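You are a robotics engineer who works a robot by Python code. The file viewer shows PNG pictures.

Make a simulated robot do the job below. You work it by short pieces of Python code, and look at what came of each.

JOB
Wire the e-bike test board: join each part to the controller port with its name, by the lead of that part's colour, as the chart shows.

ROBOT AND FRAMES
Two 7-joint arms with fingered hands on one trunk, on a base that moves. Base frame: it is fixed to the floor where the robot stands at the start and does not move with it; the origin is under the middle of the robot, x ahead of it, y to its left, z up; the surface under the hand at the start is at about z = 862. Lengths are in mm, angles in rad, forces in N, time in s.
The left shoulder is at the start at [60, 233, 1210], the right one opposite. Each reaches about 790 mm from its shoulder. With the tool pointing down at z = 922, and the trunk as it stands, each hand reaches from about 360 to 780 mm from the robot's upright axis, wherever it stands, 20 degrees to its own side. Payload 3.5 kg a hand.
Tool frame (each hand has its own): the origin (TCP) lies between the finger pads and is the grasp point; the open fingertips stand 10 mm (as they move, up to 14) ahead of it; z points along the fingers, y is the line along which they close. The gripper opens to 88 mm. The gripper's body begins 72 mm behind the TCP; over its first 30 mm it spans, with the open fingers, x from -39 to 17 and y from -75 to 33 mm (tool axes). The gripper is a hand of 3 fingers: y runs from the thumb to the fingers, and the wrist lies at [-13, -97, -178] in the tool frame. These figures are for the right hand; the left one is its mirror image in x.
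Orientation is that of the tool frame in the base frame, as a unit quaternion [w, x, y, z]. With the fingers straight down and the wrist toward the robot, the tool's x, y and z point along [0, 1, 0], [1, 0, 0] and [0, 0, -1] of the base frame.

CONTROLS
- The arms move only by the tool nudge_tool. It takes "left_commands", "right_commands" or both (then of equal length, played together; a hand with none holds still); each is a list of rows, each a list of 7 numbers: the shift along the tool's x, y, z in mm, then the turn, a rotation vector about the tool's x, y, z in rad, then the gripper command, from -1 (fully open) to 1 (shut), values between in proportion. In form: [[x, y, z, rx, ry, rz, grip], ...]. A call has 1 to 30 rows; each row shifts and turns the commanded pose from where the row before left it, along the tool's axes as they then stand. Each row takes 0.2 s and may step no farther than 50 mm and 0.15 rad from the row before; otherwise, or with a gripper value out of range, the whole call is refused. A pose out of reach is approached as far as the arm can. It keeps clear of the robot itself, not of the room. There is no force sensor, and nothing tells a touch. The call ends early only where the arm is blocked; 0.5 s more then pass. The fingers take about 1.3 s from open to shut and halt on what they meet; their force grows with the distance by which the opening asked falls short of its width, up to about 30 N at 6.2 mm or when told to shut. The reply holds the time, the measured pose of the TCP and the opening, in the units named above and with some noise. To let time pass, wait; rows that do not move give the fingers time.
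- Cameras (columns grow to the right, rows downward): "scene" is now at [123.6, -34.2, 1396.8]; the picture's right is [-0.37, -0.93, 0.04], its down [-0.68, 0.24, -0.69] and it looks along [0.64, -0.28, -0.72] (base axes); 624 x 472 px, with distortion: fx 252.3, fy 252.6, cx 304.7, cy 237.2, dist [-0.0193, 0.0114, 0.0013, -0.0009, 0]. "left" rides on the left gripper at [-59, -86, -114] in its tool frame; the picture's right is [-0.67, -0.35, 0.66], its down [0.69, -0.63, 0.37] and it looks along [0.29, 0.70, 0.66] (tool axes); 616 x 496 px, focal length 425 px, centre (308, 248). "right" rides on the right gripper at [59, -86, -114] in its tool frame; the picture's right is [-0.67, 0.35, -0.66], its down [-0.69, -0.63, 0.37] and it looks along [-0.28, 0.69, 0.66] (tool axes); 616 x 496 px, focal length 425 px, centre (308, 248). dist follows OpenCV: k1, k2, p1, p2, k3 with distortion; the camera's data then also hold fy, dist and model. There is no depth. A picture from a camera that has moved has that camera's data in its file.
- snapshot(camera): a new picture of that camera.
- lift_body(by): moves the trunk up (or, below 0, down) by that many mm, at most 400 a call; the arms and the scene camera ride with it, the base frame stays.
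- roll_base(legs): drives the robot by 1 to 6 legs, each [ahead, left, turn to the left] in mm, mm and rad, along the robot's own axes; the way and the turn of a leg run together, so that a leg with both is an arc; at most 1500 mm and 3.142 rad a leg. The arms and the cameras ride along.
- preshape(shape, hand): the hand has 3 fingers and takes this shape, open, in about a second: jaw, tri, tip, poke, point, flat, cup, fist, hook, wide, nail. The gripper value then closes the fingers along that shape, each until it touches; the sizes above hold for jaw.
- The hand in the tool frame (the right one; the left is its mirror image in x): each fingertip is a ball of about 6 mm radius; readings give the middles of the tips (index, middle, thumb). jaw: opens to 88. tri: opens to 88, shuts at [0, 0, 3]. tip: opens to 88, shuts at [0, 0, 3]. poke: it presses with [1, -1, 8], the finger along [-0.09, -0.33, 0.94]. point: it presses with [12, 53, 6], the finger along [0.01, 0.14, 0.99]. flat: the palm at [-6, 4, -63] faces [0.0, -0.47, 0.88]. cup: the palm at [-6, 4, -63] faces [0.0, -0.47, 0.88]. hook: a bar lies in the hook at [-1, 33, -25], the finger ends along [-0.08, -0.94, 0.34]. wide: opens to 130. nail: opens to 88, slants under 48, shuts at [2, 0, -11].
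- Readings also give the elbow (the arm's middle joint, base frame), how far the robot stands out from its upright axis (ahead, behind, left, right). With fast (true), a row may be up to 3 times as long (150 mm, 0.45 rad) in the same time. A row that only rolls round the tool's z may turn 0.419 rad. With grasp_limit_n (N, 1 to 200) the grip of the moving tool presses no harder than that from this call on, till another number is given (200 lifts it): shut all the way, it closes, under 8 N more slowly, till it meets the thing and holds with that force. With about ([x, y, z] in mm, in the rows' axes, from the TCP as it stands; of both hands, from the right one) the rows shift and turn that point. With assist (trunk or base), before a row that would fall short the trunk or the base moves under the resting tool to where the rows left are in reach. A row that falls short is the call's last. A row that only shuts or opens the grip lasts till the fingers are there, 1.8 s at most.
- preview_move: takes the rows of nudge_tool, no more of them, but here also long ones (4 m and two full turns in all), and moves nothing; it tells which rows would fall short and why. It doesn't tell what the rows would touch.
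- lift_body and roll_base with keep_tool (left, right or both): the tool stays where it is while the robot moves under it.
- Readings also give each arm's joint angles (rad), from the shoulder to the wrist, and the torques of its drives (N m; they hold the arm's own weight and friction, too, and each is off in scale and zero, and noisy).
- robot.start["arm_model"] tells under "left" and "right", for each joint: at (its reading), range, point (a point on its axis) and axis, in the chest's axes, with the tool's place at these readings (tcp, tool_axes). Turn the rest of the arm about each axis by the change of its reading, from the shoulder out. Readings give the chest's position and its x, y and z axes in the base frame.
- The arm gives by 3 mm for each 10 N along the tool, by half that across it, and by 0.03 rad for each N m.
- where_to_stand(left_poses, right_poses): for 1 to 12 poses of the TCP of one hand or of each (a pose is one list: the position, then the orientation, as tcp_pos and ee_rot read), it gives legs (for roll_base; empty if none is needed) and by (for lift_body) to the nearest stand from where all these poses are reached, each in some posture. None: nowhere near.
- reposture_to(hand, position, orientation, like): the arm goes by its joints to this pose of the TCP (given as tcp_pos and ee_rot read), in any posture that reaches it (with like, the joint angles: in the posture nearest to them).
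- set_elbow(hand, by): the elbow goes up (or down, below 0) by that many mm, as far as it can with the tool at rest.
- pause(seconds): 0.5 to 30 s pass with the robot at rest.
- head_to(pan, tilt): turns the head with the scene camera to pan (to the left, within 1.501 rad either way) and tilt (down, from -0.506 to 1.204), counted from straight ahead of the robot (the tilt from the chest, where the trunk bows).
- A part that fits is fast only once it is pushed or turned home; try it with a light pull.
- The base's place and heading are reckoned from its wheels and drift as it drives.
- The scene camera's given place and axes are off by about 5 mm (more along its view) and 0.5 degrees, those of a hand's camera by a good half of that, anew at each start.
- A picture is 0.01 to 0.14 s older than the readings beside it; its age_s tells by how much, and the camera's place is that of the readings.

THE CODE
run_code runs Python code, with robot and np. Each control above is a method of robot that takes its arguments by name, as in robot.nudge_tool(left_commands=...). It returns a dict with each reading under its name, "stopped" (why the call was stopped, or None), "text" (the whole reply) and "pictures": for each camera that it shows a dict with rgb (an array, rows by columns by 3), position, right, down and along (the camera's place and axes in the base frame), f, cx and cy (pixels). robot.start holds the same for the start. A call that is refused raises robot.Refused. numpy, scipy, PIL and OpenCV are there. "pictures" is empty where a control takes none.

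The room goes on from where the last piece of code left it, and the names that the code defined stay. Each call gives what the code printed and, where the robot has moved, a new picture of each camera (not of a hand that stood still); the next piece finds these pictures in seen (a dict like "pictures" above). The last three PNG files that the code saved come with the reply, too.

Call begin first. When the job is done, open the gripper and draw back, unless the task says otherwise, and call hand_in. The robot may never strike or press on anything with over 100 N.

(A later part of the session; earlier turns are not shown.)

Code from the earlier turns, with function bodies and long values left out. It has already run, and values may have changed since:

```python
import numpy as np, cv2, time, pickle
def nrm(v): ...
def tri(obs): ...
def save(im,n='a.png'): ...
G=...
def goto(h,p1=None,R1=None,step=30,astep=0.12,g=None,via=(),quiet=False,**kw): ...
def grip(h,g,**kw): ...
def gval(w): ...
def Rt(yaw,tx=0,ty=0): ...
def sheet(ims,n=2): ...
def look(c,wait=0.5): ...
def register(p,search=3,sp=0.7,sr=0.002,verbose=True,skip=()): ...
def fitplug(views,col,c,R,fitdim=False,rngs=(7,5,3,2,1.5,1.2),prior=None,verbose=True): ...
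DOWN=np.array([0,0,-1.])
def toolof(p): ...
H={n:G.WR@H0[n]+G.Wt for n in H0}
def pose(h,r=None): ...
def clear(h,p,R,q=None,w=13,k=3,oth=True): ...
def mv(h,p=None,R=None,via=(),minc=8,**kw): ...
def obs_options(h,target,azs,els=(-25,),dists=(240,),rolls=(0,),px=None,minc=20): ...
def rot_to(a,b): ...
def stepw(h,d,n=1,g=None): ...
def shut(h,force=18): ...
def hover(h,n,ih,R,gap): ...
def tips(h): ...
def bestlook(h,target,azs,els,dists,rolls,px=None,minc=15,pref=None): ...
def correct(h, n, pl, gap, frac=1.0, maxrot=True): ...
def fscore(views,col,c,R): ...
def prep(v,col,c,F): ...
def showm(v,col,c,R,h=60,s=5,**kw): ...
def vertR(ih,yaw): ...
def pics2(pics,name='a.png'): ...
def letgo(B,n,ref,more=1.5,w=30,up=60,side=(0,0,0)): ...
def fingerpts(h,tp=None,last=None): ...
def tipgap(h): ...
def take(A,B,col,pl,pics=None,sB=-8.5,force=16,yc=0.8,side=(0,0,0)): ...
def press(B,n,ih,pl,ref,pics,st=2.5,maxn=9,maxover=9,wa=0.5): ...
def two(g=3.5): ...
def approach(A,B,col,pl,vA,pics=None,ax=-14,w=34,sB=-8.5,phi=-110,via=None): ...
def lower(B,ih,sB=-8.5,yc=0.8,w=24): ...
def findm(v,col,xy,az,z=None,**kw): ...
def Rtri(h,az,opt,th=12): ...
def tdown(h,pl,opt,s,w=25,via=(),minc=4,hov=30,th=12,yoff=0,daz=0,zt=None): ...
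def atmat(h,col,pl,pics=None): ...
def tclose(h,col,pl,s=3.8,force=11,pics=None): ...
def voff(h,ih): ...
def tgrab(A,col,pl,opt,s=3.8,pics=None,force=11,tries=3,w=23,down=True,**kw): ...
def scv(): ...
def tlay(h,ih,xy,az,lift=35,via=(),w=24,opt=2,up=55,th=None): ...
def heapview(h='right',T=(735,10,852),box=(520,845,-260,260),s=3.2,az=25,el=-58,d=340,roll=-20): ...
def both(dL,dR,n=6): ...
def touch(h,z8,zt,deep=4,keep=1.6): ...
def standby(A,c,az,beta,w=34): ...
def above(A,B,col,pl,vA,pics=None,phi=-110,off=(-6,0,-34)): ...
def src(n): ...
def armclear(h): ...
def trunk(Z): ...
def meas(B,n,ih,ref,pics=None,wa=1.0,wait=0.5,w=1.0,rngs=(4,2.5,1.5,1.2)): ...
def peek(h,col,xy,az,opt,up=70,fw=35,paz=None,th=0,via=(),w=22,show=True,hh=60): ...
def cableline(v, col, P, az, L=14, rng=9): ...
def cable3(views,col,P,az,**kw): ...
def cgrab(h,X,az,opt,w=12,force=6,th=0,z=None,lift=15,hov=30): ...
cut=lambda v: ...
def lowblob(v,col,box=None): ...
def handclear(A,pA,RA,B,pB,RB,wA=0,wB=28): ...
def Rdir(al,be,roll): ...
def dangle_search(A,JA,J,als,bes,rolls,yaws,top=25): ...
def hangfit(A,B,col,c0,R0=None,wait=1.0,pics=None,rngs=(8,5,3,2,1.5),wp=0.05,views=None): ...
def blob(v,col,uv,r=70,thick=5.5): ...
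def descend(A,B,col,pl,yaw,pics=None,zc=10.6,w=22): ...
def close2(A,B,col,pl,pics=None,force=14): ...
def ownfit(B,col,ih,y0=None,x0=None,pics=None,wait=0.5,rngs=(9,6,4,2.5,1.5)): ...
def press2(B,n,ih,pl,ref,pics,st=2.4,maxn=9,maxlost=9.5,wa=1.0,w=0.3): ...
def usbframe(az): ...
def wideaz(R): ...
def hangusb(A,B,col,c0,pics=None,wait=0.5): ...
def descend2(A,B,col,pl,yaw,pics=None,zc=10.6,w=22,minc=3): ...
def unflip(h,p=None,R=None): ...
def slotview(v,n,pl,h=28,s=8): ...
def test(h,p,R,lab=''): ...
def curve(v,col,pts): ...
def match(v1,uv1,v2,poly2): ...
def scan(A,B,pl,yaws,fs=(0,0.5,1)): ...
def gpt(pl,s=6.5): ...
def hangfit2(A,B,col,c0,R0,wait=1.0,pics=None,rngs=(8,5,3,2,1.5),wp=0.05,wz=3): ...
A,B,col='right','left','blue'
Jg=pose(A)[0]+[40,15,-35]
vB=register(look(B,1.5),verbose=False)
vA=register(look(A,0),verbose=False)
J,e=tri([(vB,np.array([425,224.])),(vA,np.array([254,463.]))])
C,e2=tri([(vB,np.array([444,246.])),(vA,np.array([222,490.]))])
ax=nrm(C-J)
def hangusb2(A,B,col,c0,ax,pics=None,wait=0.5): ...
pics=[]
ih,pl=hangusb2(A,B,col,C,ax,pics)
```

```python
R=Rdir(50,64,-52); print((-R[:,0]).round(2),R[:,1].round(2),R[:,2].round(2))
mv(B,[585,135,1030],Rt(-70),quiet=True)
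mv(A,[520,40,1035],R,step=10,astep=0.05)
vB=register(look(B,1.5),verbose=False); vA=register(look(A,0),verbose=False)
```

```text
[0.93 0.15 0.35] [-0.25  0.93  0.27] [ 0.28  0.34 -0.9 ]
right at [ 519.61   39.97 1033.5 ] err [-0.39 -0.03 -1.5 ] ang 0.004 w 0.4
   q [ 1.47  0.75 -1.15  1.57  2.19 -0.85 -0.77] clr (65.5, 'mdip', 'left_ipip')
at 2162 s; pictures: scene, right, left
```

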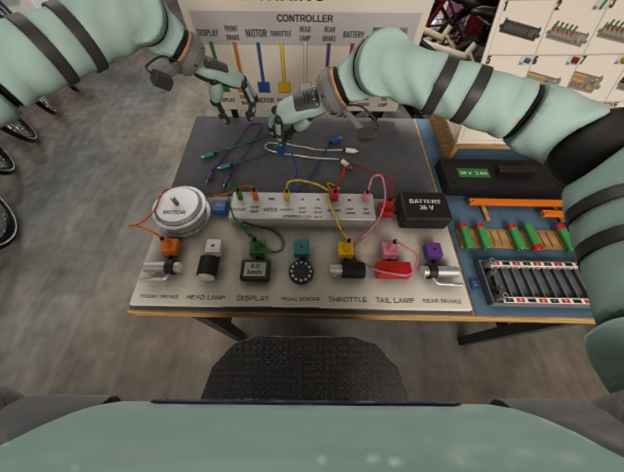

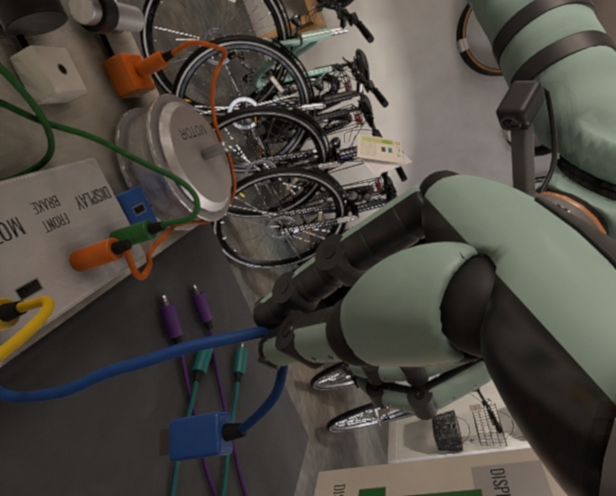

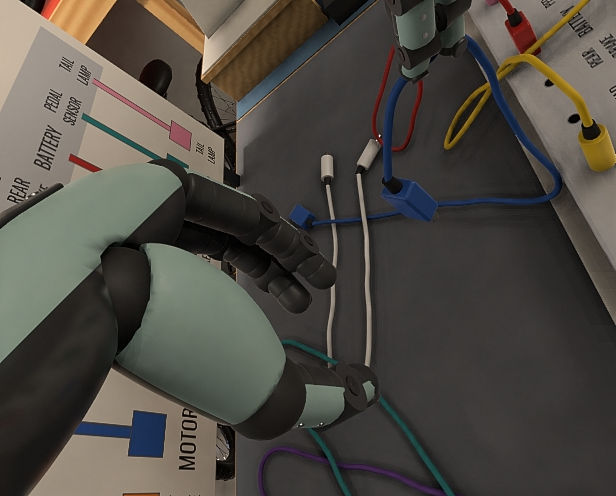

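```python
J,e=tri([(vB,np.array([387,181.])),(vA,np.array([243,430.]))]); C,e2=tri([(vB,np.array([410,200.])),(vA,np.array([200,436.]))]); ax=nrm(C-J); print(J,e,C,e2,ax,pose(A)[0])
pics=[]; ih,pl=hangusb2(A,B,col,C,DOWN,pics); save(sheet(pics),'a.png'); scan(A,B,pl,(-110,-100,-85,-70,-55,-40,20,45),fs=(0,))
```

```text
[566.09  50.27 989.36] [array([-2.7, -0.1]), array([-2. , -2.1])] [565.65  49.88 966.97] [array([-2.,  0.]), array([-1.5, -1.7])] [-0.02 -0.02 -1.  ] [ 519.61   39.97 1033.6 ]
[(136, 135), (112, 147), (93, 83), (83, 20), (82, 20), (77, 81)]
   at [565.5  48.6 968.7] [0.05, 0.04, -1.0] wide az 135 sc [40, 97]
-110 [(13, 'tdip', 'imcp')]
-100 [(16, 'tdip', 'imcp')]
-85 [(19, 'mtip', 'thenar')]
-70 [(12, 'mtip', 'thenar')]
-55 [(5, 'mtip', 'thenar')]
-40 [(-1, 'mtip', 'thenar')]
20 [(-48, 'mmcp', 'flange')]
45 [(-51, 'palm', 'flange')]
at 2163 s; pictures: scene, a.png
```

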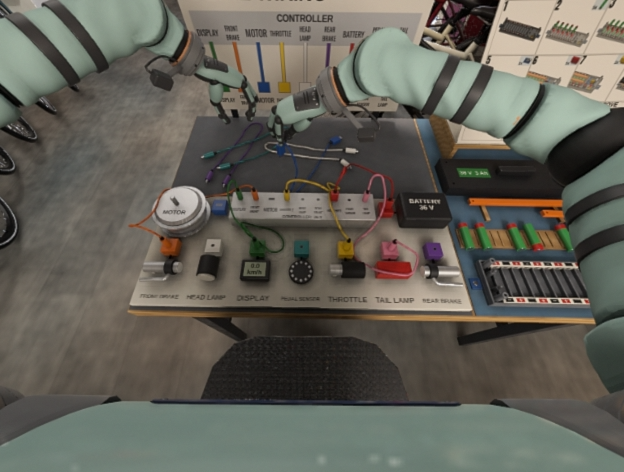

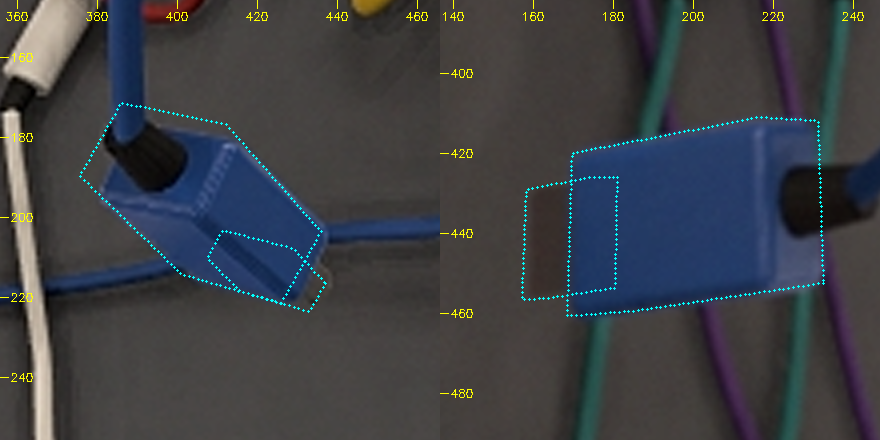

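```python
pl=(np.array([565.7,49.5,967.5]),usbframe(135))
RB=Rt(-100); pB=pl[0]-RB@[0,0.3,9.5]; grip(B,gval(30))
mv(B,pB+[0,0,26],RB,via=[(pB+[35,15,35],RB)],step=8,minc=4); pics=[]
ih,pl=hangfit(A,B,col,*pl,pics=pics); print(wideaz(pl[1]))
d=ih[0]-[0,0.3,9.5]; stepw(B,pose(B)[1]@d,5)
ih,pl=hangfit(A,B,col,*pl,pics=pics,wp=0.2,rngs=(6,4,2.5,1.5)); print(wideaz(pl[1])); save(sheet(pics),'a.png')
```

```text
left at [ 565.09   53.09 1004.8 ] err [-0.66  3.29  1.8 ] ang 0.005 w 30.2
   q [ 1.48  0.64 -1.04  1.07  2.46 -1.63 -0.6 ] clr (15.7, 'ipip', 'right_ttip')
   at [567.   50.6 966.9] [0.02, -0.01, -1.0] in B [ 1.1  1.7 38.6] [0.02, 0.01, 1.0] sc [59, 80]
136.76273817639952
   at [567.2  50.8 966.9] [0.02, -0.02, -1.0] in B [ 0.5 -1.2 10.2] [0.03, 0.02, 1.0] sc [84, 37]
138.95204681174795
at 2170 s; pictures: scene, left, a.png
```

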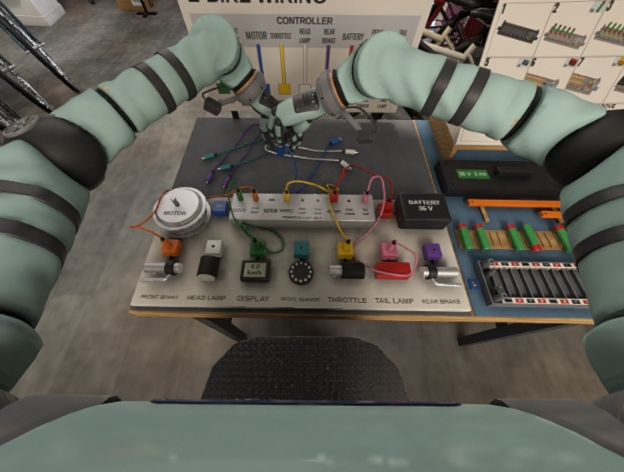

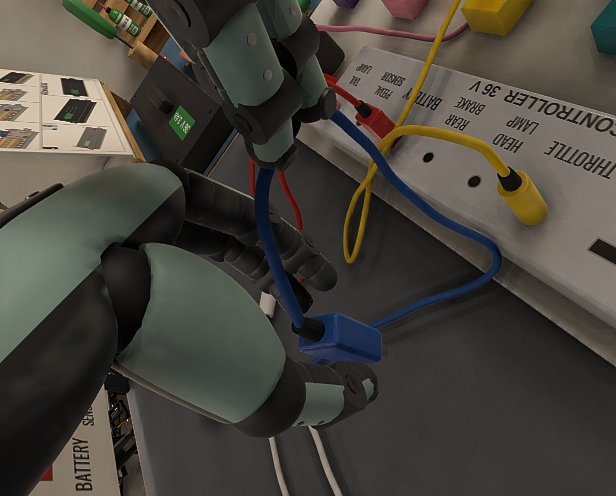

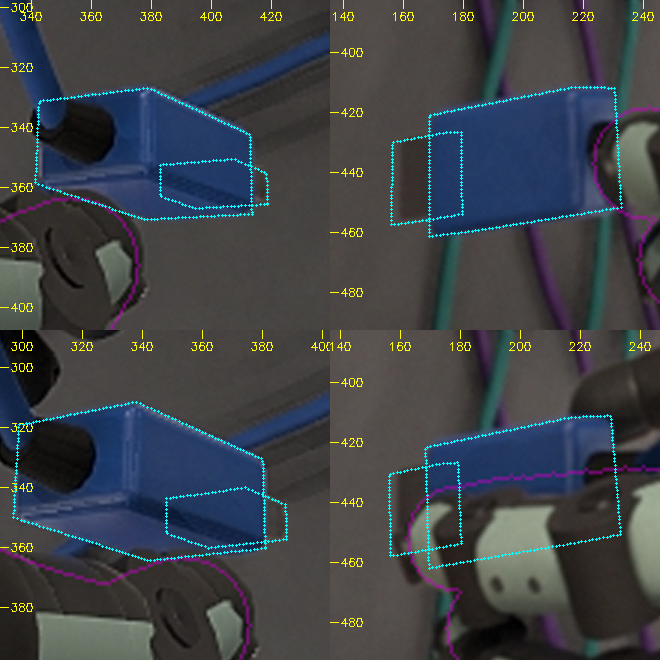

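```python
stepw(B,pose(B)[1]@[0.4,-1.0,0.7],1); ims=[]
crop=lambda v:cv2.resize(np.clip(v['rgb'][270:410,270:410]*1.3,0,255).astype(np.uint8),None,fx=3,fy=3,interpolation=cv2.INTER_CUBIC)
for w in (20,14,10.5):
    grip(B,gval(w),grasp_limit_n=4); vb=look(B,0.5); print(tips(B)); ims.append(crop(vb))
save(sheet(ims,3),'a.png')
```

```text
w 20.2 i [-6.5 15.5  3.4] m [ 8.2 16.2  4. ] t [ -0.2 -16.9   2.4]
w 14.5 i [-6.3 12.6  3.9] m [ 7.5 13.1  2.9] t [ -0.3 -14.5   1.8]
w 10.2 i [-7.  10.4  2.9] m [ 7.3 11.8  2.7] t [ -0.1 -12.2   2.3]
at 2176 s; pictures: scene, left, a.png
```

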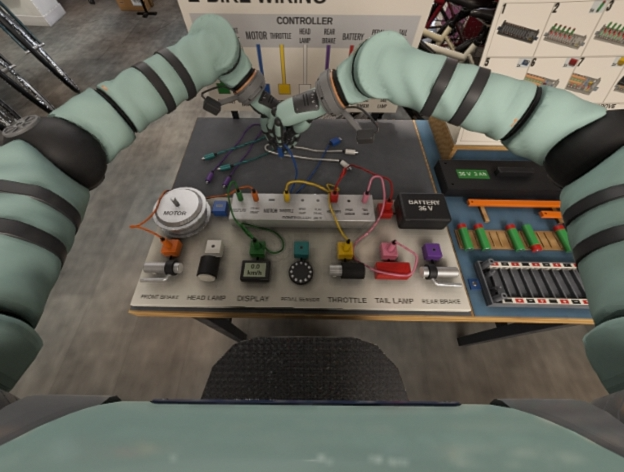

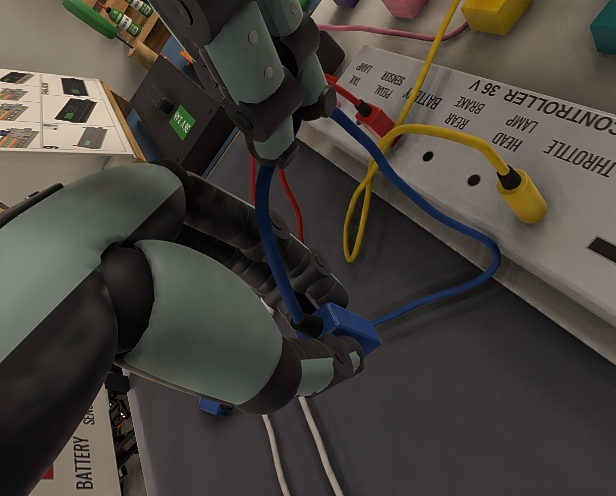

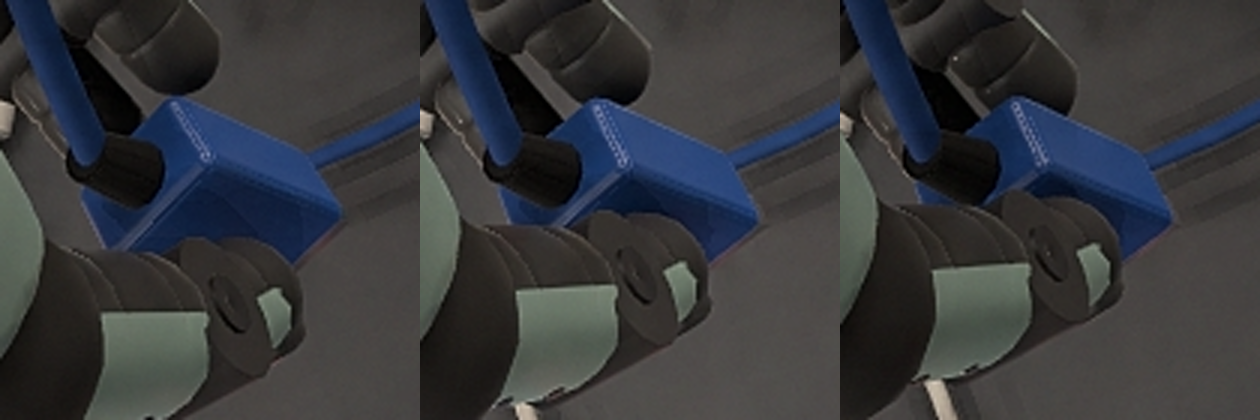

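```python
shut(B,6); shut(B,17); print(tips(B),tipgap(B))
grip(A,gval(20)); p,R=pose(A); goto(A,p-R[:,2]*45+[-10,-10,0],R,step=8,quiet=True)
ihB=(np.array([0,-1.5,9.5]),np.eye(3)); n='c_blue'
for yaw in (0,):
    R=vertR(ihB,yaw); test(B,hover(B,n,ihB,R,-9),R); print(clear(B,hover(B,n,ihB,R,-9),R,None,8,k=5,oth=False)); print(clear(B,hover(B,n,ihB,R,-9),R,None,26,k=5,oth=False))
vb=look(B,0.5)
```

```text
width 8.6 [[-7.2, 8.5, 2.1], [6.3, 10.9, 3.0], [-0.1, -12.2, 2.3]]
width 7.3 [[-8.5, 7.7, 2.8], [7.2, 9.9, 3.0], [-0.3, -10.7, 2.9]]
w 7.3 i [-8.5  7.7  2.8] m [7.2 9.9 3. ] t [ -0.3 -10.7   2.9] (np.float64(19.5), np.float64(-0.9499999999999993))
 left [482.  72. 919.] (np.float64(0.32), array([ 1.41,  0.83, -1.4 ,  2.02,  1.24, -1.65,  2.1 ]), [(13.9, 'itip', 'ctrl')])
[(13.9, 'itip', 'ctrl'), (13.9, 'mtip', 'ctrl'), (14.5, 'ttip', 'ctrl'), (17.9, 'idip', 'plug_c_yellow'), (18.4, 'mdip', 'plug_c_orange')]
[(14.1, 'itip', 'ctrl'), (14.1, 'mtip', 'ctrl'), (14.5, 'ttip', 'ctrl'), (21.8, 'idip', 'plug_c_yellow'), (22.3, 'mdip', 'plug_c_orange')]
at 2182 s; pictures: scene, right, left
```

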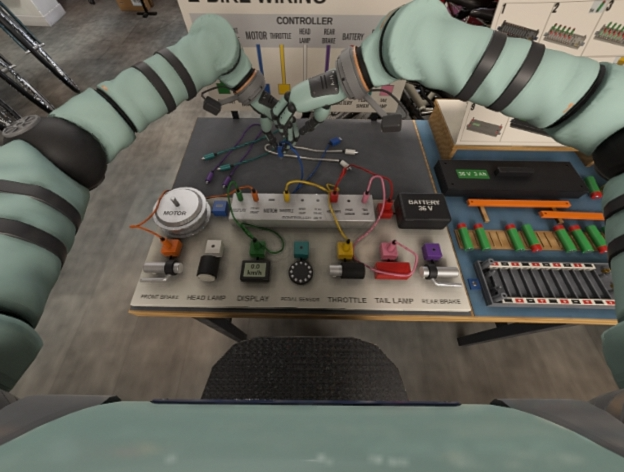

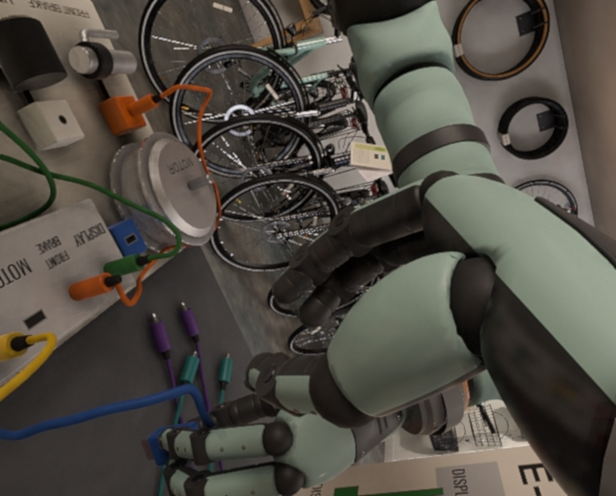

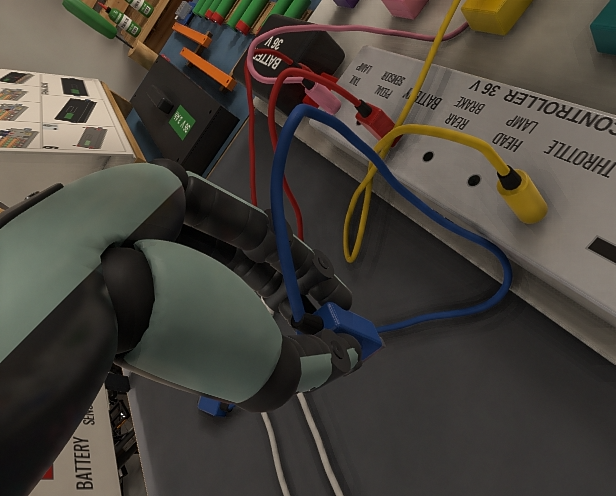

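```python
mv(A,[500,-140,1100],Rt(50),quiet=True)
R=vertR(ihB,0); ph=hover(B,n,ihB,R,22)
mv(B,ph,R,via=[([560,80,1000],R),(ph+[0,0,45],R)],minc=2,step=12,astep=0.09); print(tips(B))
o=obs_options(A,H[n]+[0,0,8],[55,65,75,105,115,125],[-26,-34],[240,280],[-60,-40,-20],(146,200),15)
o.sort(key=lambda c:c[0])
for c in o[:40]: print(round(c[0],2),c[1:5],end='; ')
```

```text
left at [481.28  73.88 947.4 ] err [-0.23  1.79 -2.68] ang 0.010 w 7.0
   q [ 1.61  0.89 -1.52  2.06  1.32 -1.56  2.13] clr (23.3, 'itip', 'rel_c_yellow')
w 7.0 i [-8.5  7.7  2.8] m [7.2 9.9 3. ] t [ -0.3 -10.7   2.9]
0.34 (55, -34, 240, -40); 0.35 (75, -26, 280, -40); 0.36 (75, -34, 280, -40); 0.37 (55, -34, 240, -60); 0.38 (75, -34, 280, -20); 0.41 (75, -34, 280, -60); 0.51 (75, -26, 280, -60); 0.51 (55, -26, 240, -60); 0.51 (75, -34, 240, -40); 0.54 (75, -26, 240, -40); 0.54 (75, -34, 240, -20); 0.57 (75, -34, 240, -60); 0.69 (105, -34, 240, -60); 0.71 (75, -26, 240, -60); 0.78 (55, -26, 280, -40); 0.78 (55, -34, 280, -60); 0.81 (105, -34, 280, -60); 0.82 (55, -34, 280, -40); 0.83 (55, -34, 280, -20); 0.88 (55, -26, 280, -60); 0.93 (105, -26, 240, -60); 0.97 (65, -26, 240, -60); 0.99 (65, -34, 240, -60); 1.07 (105, -26, 280, -60); 1.13 (105, -34, 240, -40); 1.14 (65, -34, 240, -40); 1.31 (105, -34, 280, -40); 1.33 (65, -34, 280, -60); 1.4 (65, -34, 280, -40); 1.44 (105, -34, 240, -20); 1.54 (105, -26, 240, -40); 1.58 (65, -26, 280, -60); 1.65 (105, -34, 280, -20); 1.82 (105, -26, 280, -40); 2.06 (105, -26, 240, -20); 2.13 (115, -34, 240, -60); 2.24 (105, -26, 280, -20); 2.97 (115, -34, 280, -60);
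at 2192 s; pictures: scene, right, left
```

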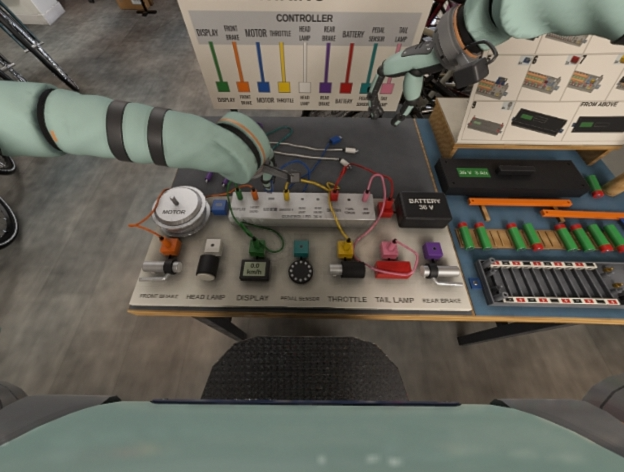

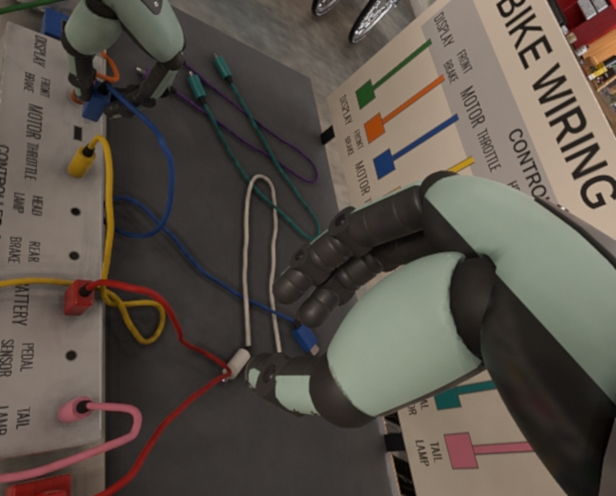

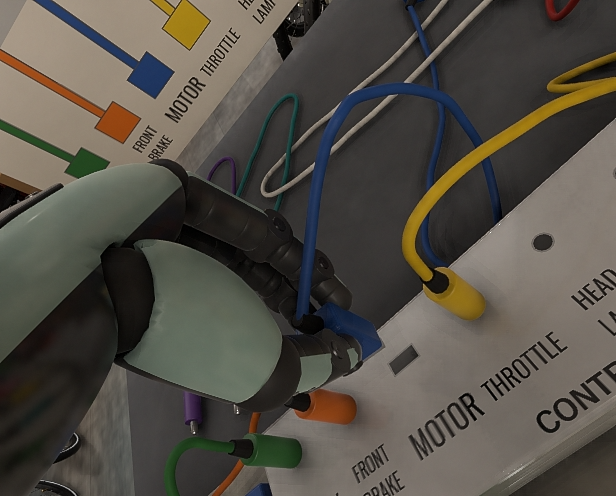

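```python
ref=bestlook(A,H[n]+[0,0,8],[70,72],[-27],[245],[-40,-50]); pics=[]
ihB,pl,e=meas(B,n,ihB,ref,pics,wa=0.3,w=0.1,rngs=(6,4,2.5,1.5)); correct(B,n,pl,8,frac=0.7)
ihB,pl,e=meas(B,n,ihB,ref,pics,wa=0.3,w=0.1); pics2(pics); save(sheet([slotview(x,n,pl,h=36,s=7) for x in G.V]),'b.png')
```

```text
view (70, -27, 245, -40) [ 1.29  1.01 -1.36  1.81  1.76 -0.26 -0.2 ]
right reg 4 rms 0.17 d [-0.29 -0.66 -0.67] [ 0.66 -0.91 -0.02]
tip-hole [ 1.2  1.4 20.6] gap 29.1 lean [0.5 0.1] turn -5.8 ih [ 0.4 -0.7  9. ] z 947.7 w 7.0
Traceback (most recent call last):
  File "code374", line 2, in <module>
    ihB,pl,e=meas(B,n,ihB,ref,pics,wa=0.3,w=0.1,rngs=(6,4,2.5,1.5)); correct(B,n,pl,8,frac=0.7)
             ~~~~^^^^^^^^^^^^^^^^^^^^^^^^^^^^^^^^^^^^^^^^^^^^^^^^^^
TypeError: <lambda>() takes 1 positional argument but 5 were given
at 2195 s; pictures: scene, right
```

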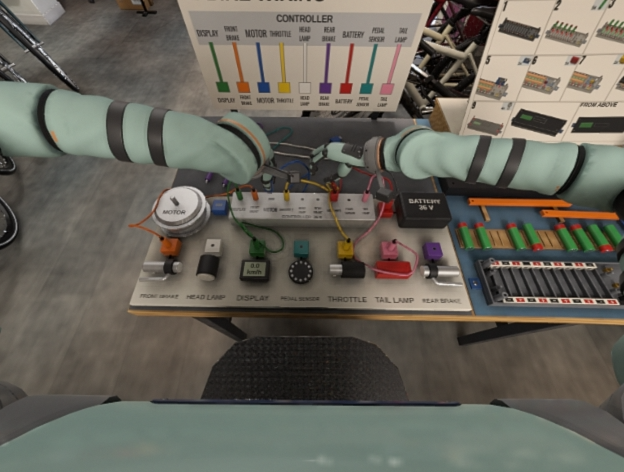

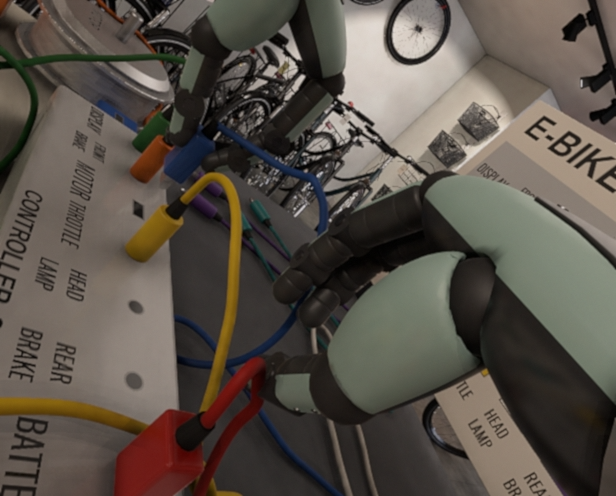

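```python
s=src('crop'); print(s); exec(s)
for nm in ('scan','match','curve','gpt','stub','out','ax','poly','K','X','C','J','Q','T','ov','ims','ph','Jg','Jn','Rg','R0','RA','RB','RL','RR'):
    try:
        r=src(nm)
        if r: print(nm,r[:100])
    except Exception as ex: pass
```

```text
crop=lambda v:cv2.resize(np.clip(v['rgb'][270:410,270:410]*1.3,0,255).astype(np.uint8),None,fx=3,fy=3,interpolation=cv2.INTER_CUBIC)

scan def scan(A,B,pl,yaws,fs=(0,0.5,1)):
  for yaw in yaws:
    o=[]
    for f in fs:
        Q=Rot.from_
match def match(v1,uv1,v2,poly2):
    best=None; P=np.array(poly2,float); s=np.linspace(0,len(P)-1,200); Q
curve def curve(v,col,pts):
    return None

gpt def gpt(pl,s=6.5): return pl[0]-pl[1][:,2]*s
at 2195 s; pictures: none, as the robot has not moved
```

```python
import inspect,linecache,glob,os,re
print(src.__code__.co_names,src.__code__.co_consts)
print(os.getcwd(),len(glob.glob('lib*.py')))
for f in sorted(glob.glob('lib*.py'),key=lambda f:int(re.findall(r'\d+',f)[0])):
    t=open(f).read()
    for nm in ('crop','scan','match','curve','gpt','stub','out','poly'):
        for m in re.finditer(r'^(def %s\(|%s=)'%(nm,nm),t,re.M): print(f,t[m.start():m.start()+420].split('\ndef ')[0],'\n')
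```

```text
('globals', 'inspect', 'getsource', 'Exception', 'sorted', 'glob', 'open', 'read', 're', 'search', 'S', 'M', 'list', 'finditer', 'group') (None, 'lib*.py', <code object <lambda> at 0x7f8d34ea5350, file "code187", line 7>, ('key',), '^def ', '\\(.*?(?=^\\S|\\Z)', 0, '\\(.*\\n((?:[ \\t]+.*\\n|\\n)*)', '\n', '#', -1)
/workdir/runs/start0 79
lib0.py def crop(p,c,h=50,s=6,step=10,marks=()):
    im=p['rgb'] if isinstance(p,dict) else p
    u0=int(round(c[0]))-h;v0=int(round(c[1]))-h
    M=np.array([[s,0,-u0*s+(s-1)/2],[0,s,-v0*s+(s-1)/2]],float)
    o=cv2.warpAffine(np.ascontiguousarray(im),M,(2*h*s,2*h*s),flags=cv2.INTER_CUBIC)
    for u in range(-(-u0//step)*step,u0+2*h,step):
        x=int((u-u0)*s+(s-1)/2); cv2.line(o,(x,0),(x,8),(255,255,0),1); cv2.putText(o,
at 2195 s; pictures: none, as the robot has not moved
```

```python
t_=open('lib0.py').read(); s_=re.search(r'^def crop\(.*?(?=^\S)',t_,re.S|re.M).group(0); exec(s_)
lib='''
def gpt(pl,s=6.5): return pl[0]-pl[1][:,2]*s
def zc3(v,x0=270,y0=270,n=140,s=3): return cv2.resize(np.clip(v['rgb'][y0:y0+n,x0:x0+n]*1.3,0,255).astype(np.uint8),None,fx=s,fy=s,interpolation=cv2.INTER_CUBIC)
'''
open('lib79.py','w').write(lib); exec(lib)
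pics=[]
ihB,pl,e=meas(B,n,ihB,ref,pics,wa=0.3,w=0.1,rngs=(6,4,2.5,1.5)); correct(B,n,pl,8,frac=0.7)
ihB,pl,e=meas(B,n,ihB,ref,pics,wa=0.3,w=0.1); pics2(pics); save(sheet([slotview(x,n,pl,h=36,s=7) for x in G.V]),'b.png')
```

```text
Traceback (most recent call last):
  File "code377", line 1, in <module>
    t_=open('lib0.py').read(); s_=re.search(r'^def crop\(.*?(?=^\S)',t_,re.S|re.M).group(0); exec(s_)
                                  ^^^^^^^^^^^^^^^^^^^^^^^^^^^^^^^^^^^^^^^^^^^^^^^^^^^^^^
AttributeError: 'NoneType' object has no attribute 'group'
at 2195 s; pictures: none, as the robot has not moved
```

```python
s_=re.search(r'^def crop\(.*?(?=^\S|\Z)',t_,re.S|re.M).group(0); exec(s_)
lib='''
def gpt(pl,s=6.5): return pl[0]-pl[1][:,2]*s
def zc3(v,x0=270,y0=270,n=140,s=3): return cv2.resize(np.clip(v['rgb'][y0:y0+n,x0:x0+n]*1.3,0,255).astype(np.uint8),None,fx=s,fy=s,interpolation=cv2.INTER_CUBIC)
'''
open('lib79.py','w').write(lib); exec(lib)
pics=[]
ihB,pl,e=meas(B,n,ihB,ref,pics,wa=0.3,w=0.1,rngs=(6,4,2.5,1.5)); correct(B,n,pl,8,frac=0.7)
ihB,pl,e=meas(B,n,ihB,ref,pics,wa=0.3,w=0.1); pics2(pics); save(sheet([slotview(x,n,pl,h=36,s=7) for x in G.V]),'b.png')
```

```text
tip-hole [ 1.1  1.3 20.7] gap 29.2 lean [ 0.5 -0.1] turn -5.6 ih [ 0.4 -0.7  9. ] z 947.7 w 7.0
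tip-hole [ 0.5 -0.5  8.1] gap 16.5 lean [ 0.6 -1.7] turn -2.3 ih [ 0.4 -0.9  8.6] z 936.6 w 7.0
at 2197 s; pictures: scene, left, a.png, b.png
```

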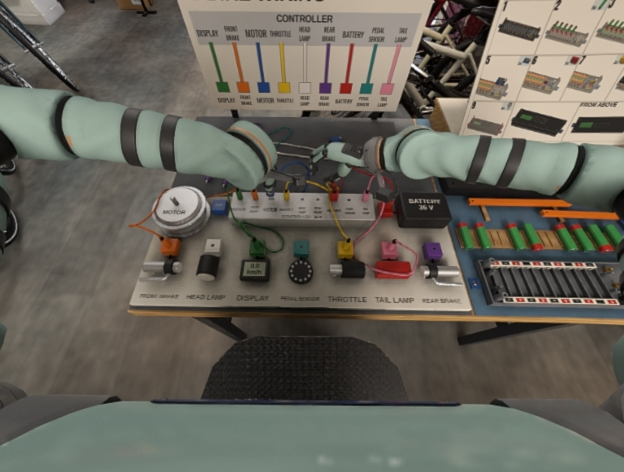

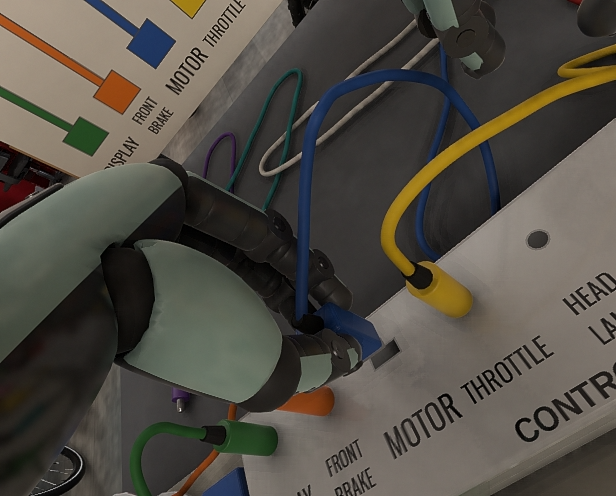

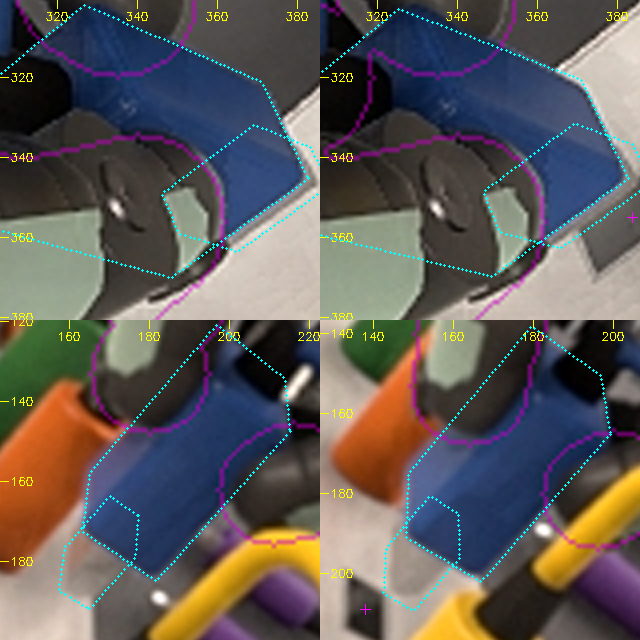

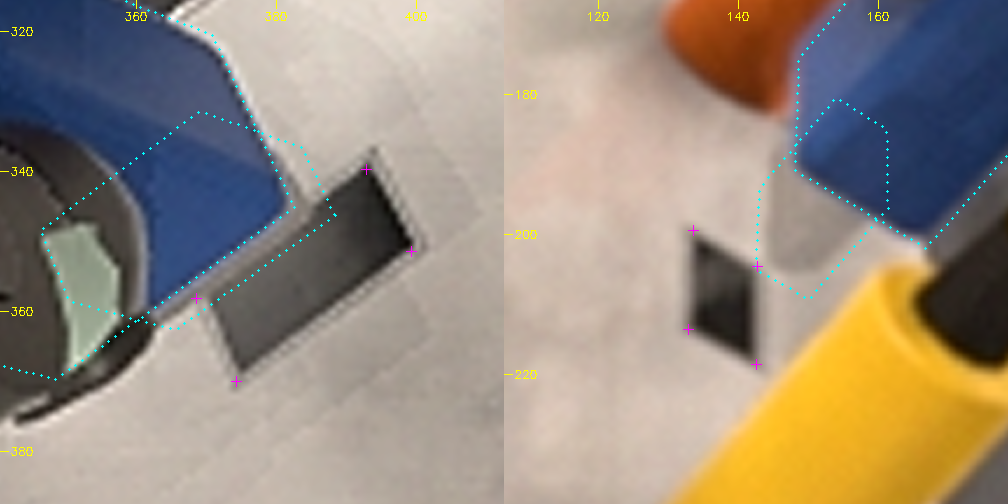

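```python
pics=[]; correct(B,n,pl,2.0,frac=0.6); ihB,pl,e=meas(B,n,ihB,ref,pics,wa=1.0,w=0.1)
if np.abs(e[:2]).max()>0.5: stepw(B,[-e[0]*0.8,-e[1]*0.8,0],1); ihB,pl,e=meas(B,n,ihB,ref,pics,wa=1.0,w=0.1)
save(sheet([slotview(x,n,pl,h=36,s=7) for x in G.V]),'b.png')
```

```text
tip-hole [0.5 0.7 2.3] gap 10.8 lean [ 0.8 -0.2] turn 0.7 ih [ 0.3 -1.1  8.5] z 929.6 w 7.0
tip-hole [0.  0.2 2.6] gap 11.1 lean [1.  0.7] turn 1.7 ih [ 0.3 -1.   8.9] z 930.4 w 7.0
at 2199 s; pictures: scene, left, b.png
```

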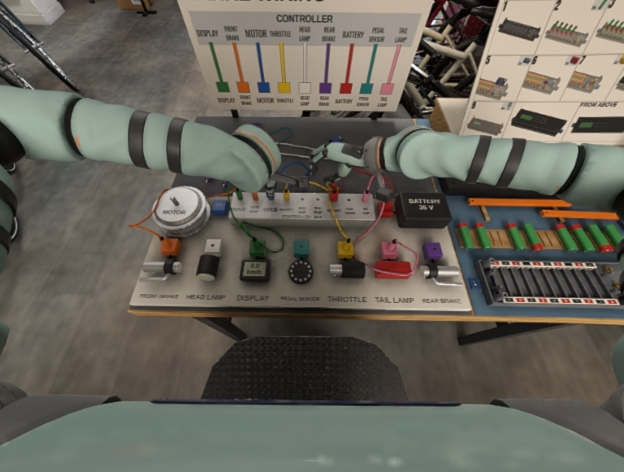

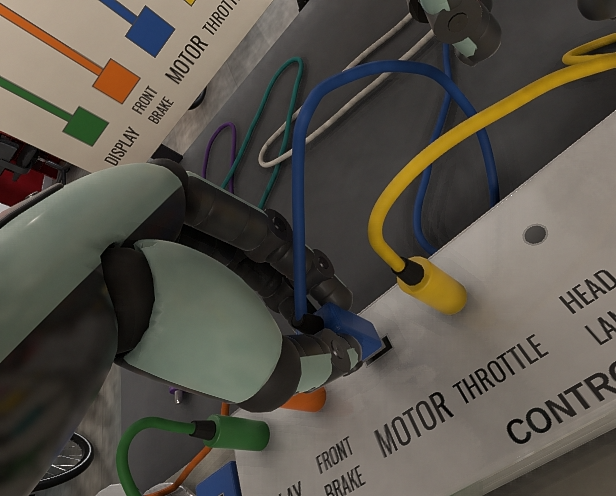

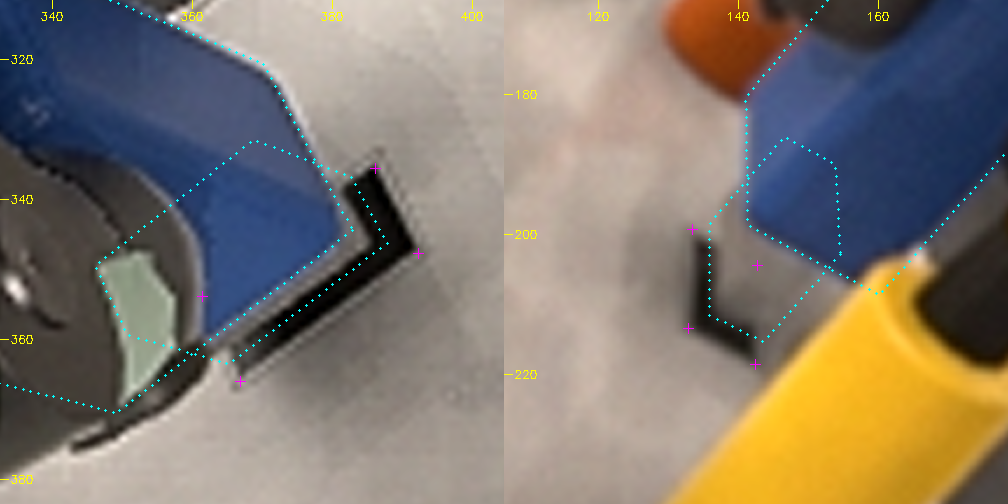

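```python
pics=[]; ihB,pl=press2(B,n,ihB,pl,ref,pics,wa=1.5,w=0.1,maxn=8,maxlost=7.5); pics2(pics); print(tips(B))
```

```text
tip-hole [0.5 0.9 0.4] gap 8.9 lean [1.8 1.4] turn 2.1 ih [ 0.6 -0.4  9.5] z 927.9 w 7.0
      over -0.1 lost 0.2 gap 19.1
tip-hole [ 0.3  0.8 -0.5] gap 8.0 lean [1.5 2.6] turn 0.8 ih [ 0.6 -0.5  9.3] z 925.9 w 7.1
      over 0.3 lost 1.7 gap 19.1
tip-hole [ 0.1 -0.1 -1.7] gap 6.7 lean [2.7 1.9] turn 0.7 ih [ 0.3 -0.7  8.1] z 925.6 w 7.1
      over 2.4 lost 2.9 gap 18.8
tip-hole [ 0.2 -0.9 -2.4] gap 6.1 lean [3.6 1.1] turn 0.6 ih [-0.1 -1.4  6.4] z 925.0 w 7.5
      over 4.2 lost 4.6 gap 18.8
tip-hole [ 0.4 -0.5 -3.7] gap 4.8 lean [3.6 0.6] turn 0.6 ih [-0.1 -1.   7.1] z 923.2 w 7.6
      over 4.8 lost 5.7 gap 18.8
tip-hole [ 0.5 -0.4 -6.6] gap 1.8 lean [3.8 1.2] turn 0.4 ih [ 0.4 -0.6  7.7] z 920.1 w 7.3
      over 4.1 lost 5.1 gap 18.8
tip-hole [ 0.6 -0.9 -7.7] gap 0.8 lean [3.3 0.8] turn 0.9 ih [ 0.2 -1.3  6.6] z 918.0 w 7.3
      over 4.4 lost 6.5 gap 18.8
tip-hole [ 0.5 -0.7 -8. ] gap 0.5 lean [2.5 0.6] turn 0.9 ih [ 0.3 -1.2  6.4] z 916.9 w 7.3
      over 5.7 lost 8.6 gap 18.8
w 7.3 i [-8.5  7.7  2.8] m [7.3 8.5 2.6] t [ -0.3 -10.7   2.9]
at 2209 s; pictures: scene, left, a.png
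```

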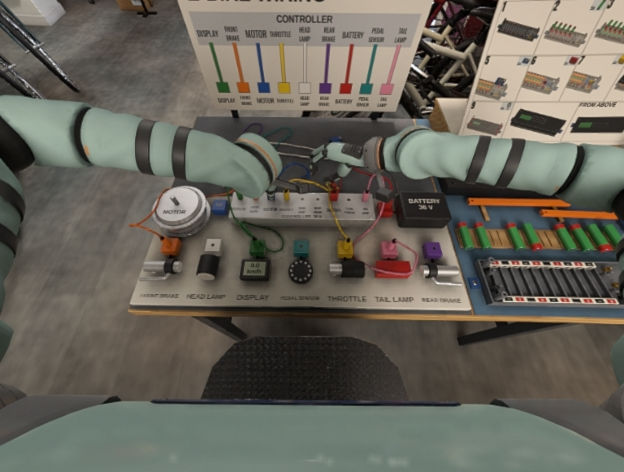

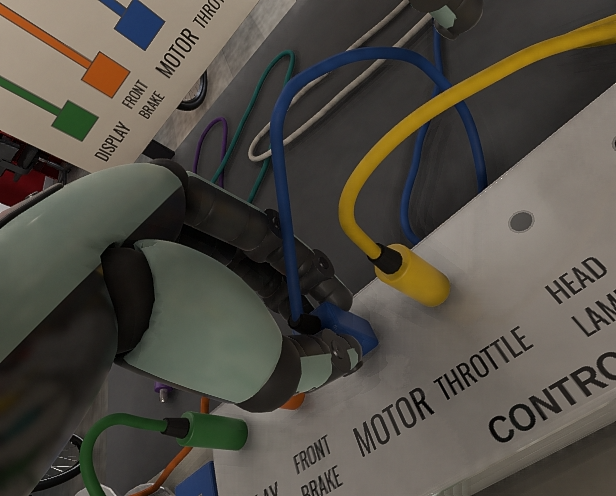

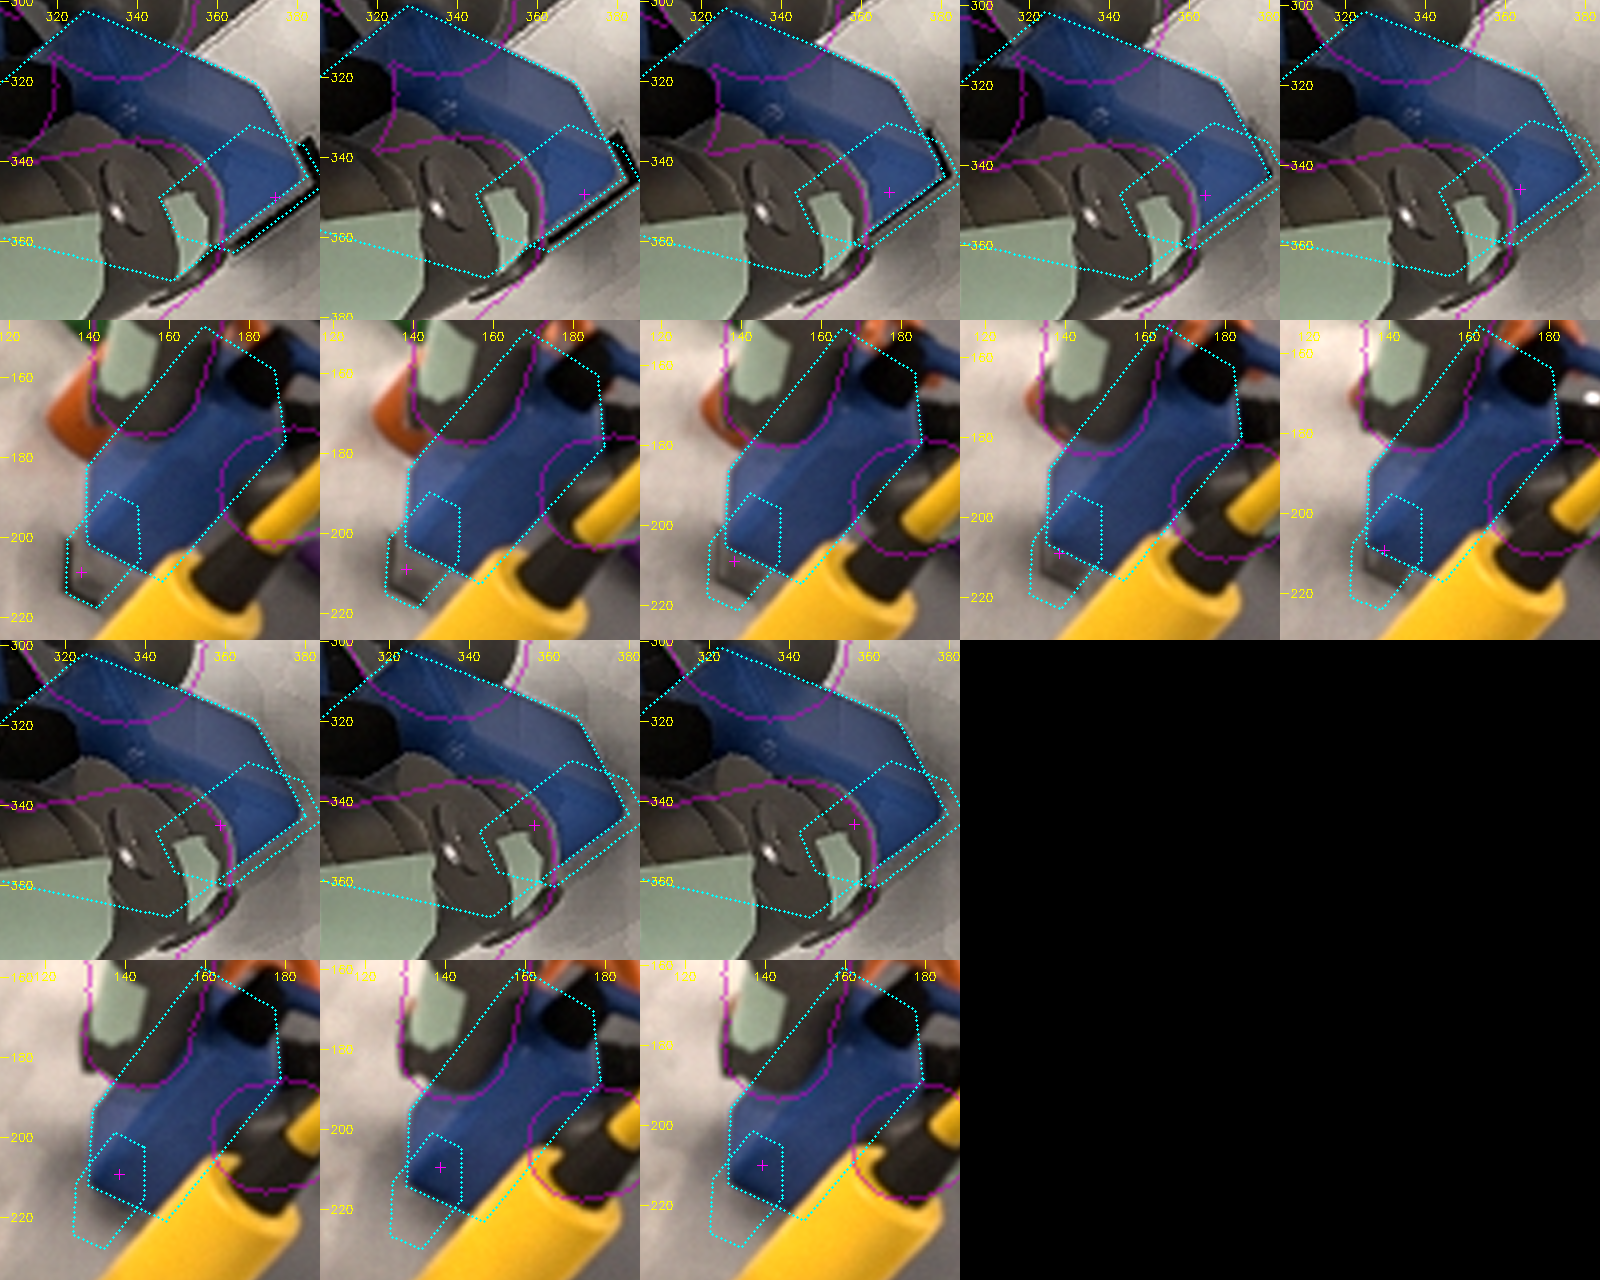

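```python
ims=letgo(B,n,ref,more=1.0,w=26,side=(12,0,0),up=80); save(sheet(ims),'a.png')
```

```text
blue c [479.99  71.94 910.35] axis [0.005, -0.003, -1.0] az -32.8 n [(78, 151), (56, 113)] mad 0.32 
c_blue seat gap 0.27
at 2215 s; pictures: scene, left, a.png
```

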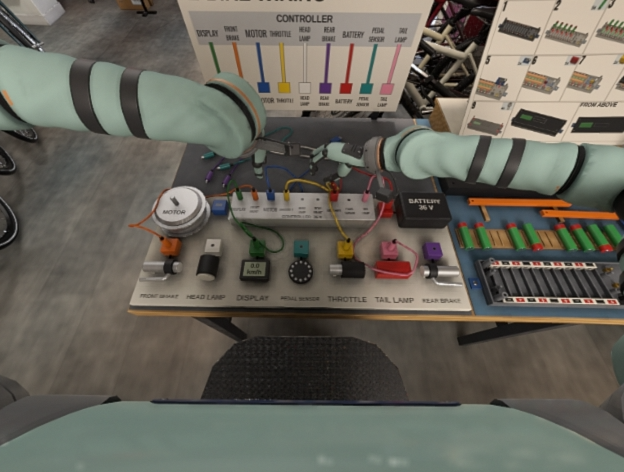

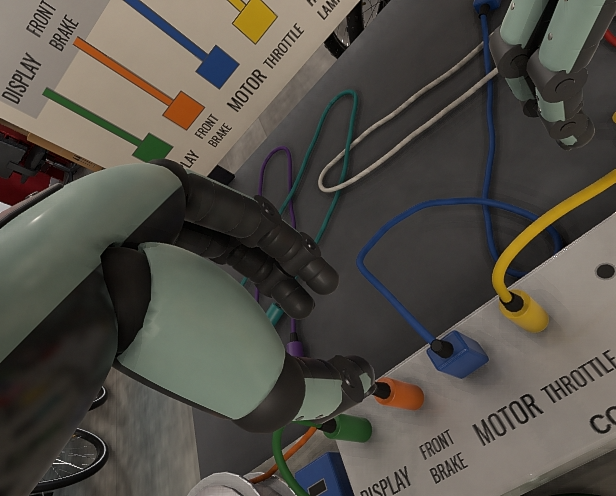

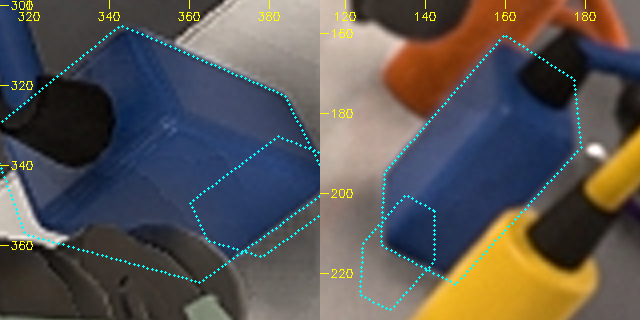

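```python
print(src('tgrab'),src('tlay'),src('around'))
p,R=pose('right'); goto('right',p+[0,-30,60],R,step=12,quiet=True); mv('right',[560,-200,1050],Rt(10),quiet=True)
mv('left',[570,190,1010],Rt(10),quiet=True); trunk(1135)
pl=peek('left','teal',(628,212),130,2,paz=100,w=22); 
for th in (-15,-8,0):
    R=Rtri('left',np.degrees(np.arctan2(pl[1][1,2],pl[1][0,2])),2,th); test('left',[*pl[0][:2],861],R,th)
```

```text
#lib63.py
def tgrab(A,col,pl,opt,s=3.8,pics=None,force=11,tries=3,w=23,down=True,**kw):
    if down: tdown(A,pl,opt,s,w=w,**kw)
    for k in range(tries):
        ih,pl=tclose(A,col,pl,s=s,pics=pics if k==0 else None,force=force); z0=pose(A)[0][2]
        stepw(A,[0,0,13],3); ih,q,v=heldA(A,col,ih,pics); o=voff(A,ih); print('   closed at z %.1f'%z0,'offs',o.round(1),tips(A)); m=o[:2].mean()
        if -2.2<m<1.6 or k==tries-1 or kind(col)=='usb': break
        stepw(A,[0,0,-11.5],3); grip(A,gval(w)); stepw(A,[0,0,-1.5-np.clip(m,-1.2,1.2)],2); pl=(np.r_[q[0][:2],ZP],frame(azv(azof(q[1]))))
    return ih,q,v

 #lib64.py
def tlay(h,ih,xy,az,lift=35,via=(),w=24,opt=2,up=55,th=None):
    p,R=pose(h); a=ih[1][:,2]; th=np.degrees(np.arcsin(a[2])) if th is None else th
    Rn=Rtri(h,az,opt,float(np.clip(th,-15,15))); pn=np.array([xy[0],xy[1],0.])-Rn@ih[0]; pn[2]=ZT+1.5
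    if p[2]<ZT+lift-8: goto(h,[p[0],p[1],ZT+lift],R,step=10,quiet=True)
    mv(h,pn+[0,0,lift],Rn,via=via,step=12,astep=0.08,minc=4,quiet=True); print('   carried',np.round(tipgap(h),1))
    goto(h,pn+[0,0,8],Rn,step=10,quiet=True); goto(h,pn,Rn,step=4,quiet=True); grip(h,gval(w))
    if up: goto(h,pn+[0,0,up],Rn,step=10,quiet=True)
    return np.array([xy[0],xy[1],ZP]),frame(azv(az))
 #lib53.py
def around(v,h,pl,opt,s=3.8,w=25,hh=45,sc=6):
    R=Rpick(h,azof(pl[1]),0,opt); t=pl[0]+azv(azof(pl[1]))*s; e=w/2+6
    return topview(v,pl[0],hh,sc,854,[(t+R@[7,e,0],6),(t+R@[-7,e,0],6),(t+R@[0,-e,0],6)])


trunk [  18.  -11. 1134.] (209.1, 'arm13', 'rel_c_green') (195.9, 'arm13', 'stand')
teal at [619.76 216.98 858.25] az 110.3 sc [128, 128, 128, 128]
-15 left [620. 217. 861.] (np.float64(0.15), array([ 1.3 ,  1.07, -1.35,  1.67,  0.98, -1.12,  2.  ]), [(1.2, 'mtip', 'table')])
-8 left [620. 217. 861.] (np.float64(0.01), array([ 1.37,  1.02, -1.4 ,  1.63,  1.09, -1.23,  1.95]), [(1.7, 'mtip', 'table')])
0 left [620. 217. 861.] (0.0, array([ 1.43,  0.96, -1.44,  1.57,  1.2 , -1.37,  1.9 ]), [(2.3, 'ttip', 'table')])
at 2225 s; pictures: scene, right, left, b.png
```

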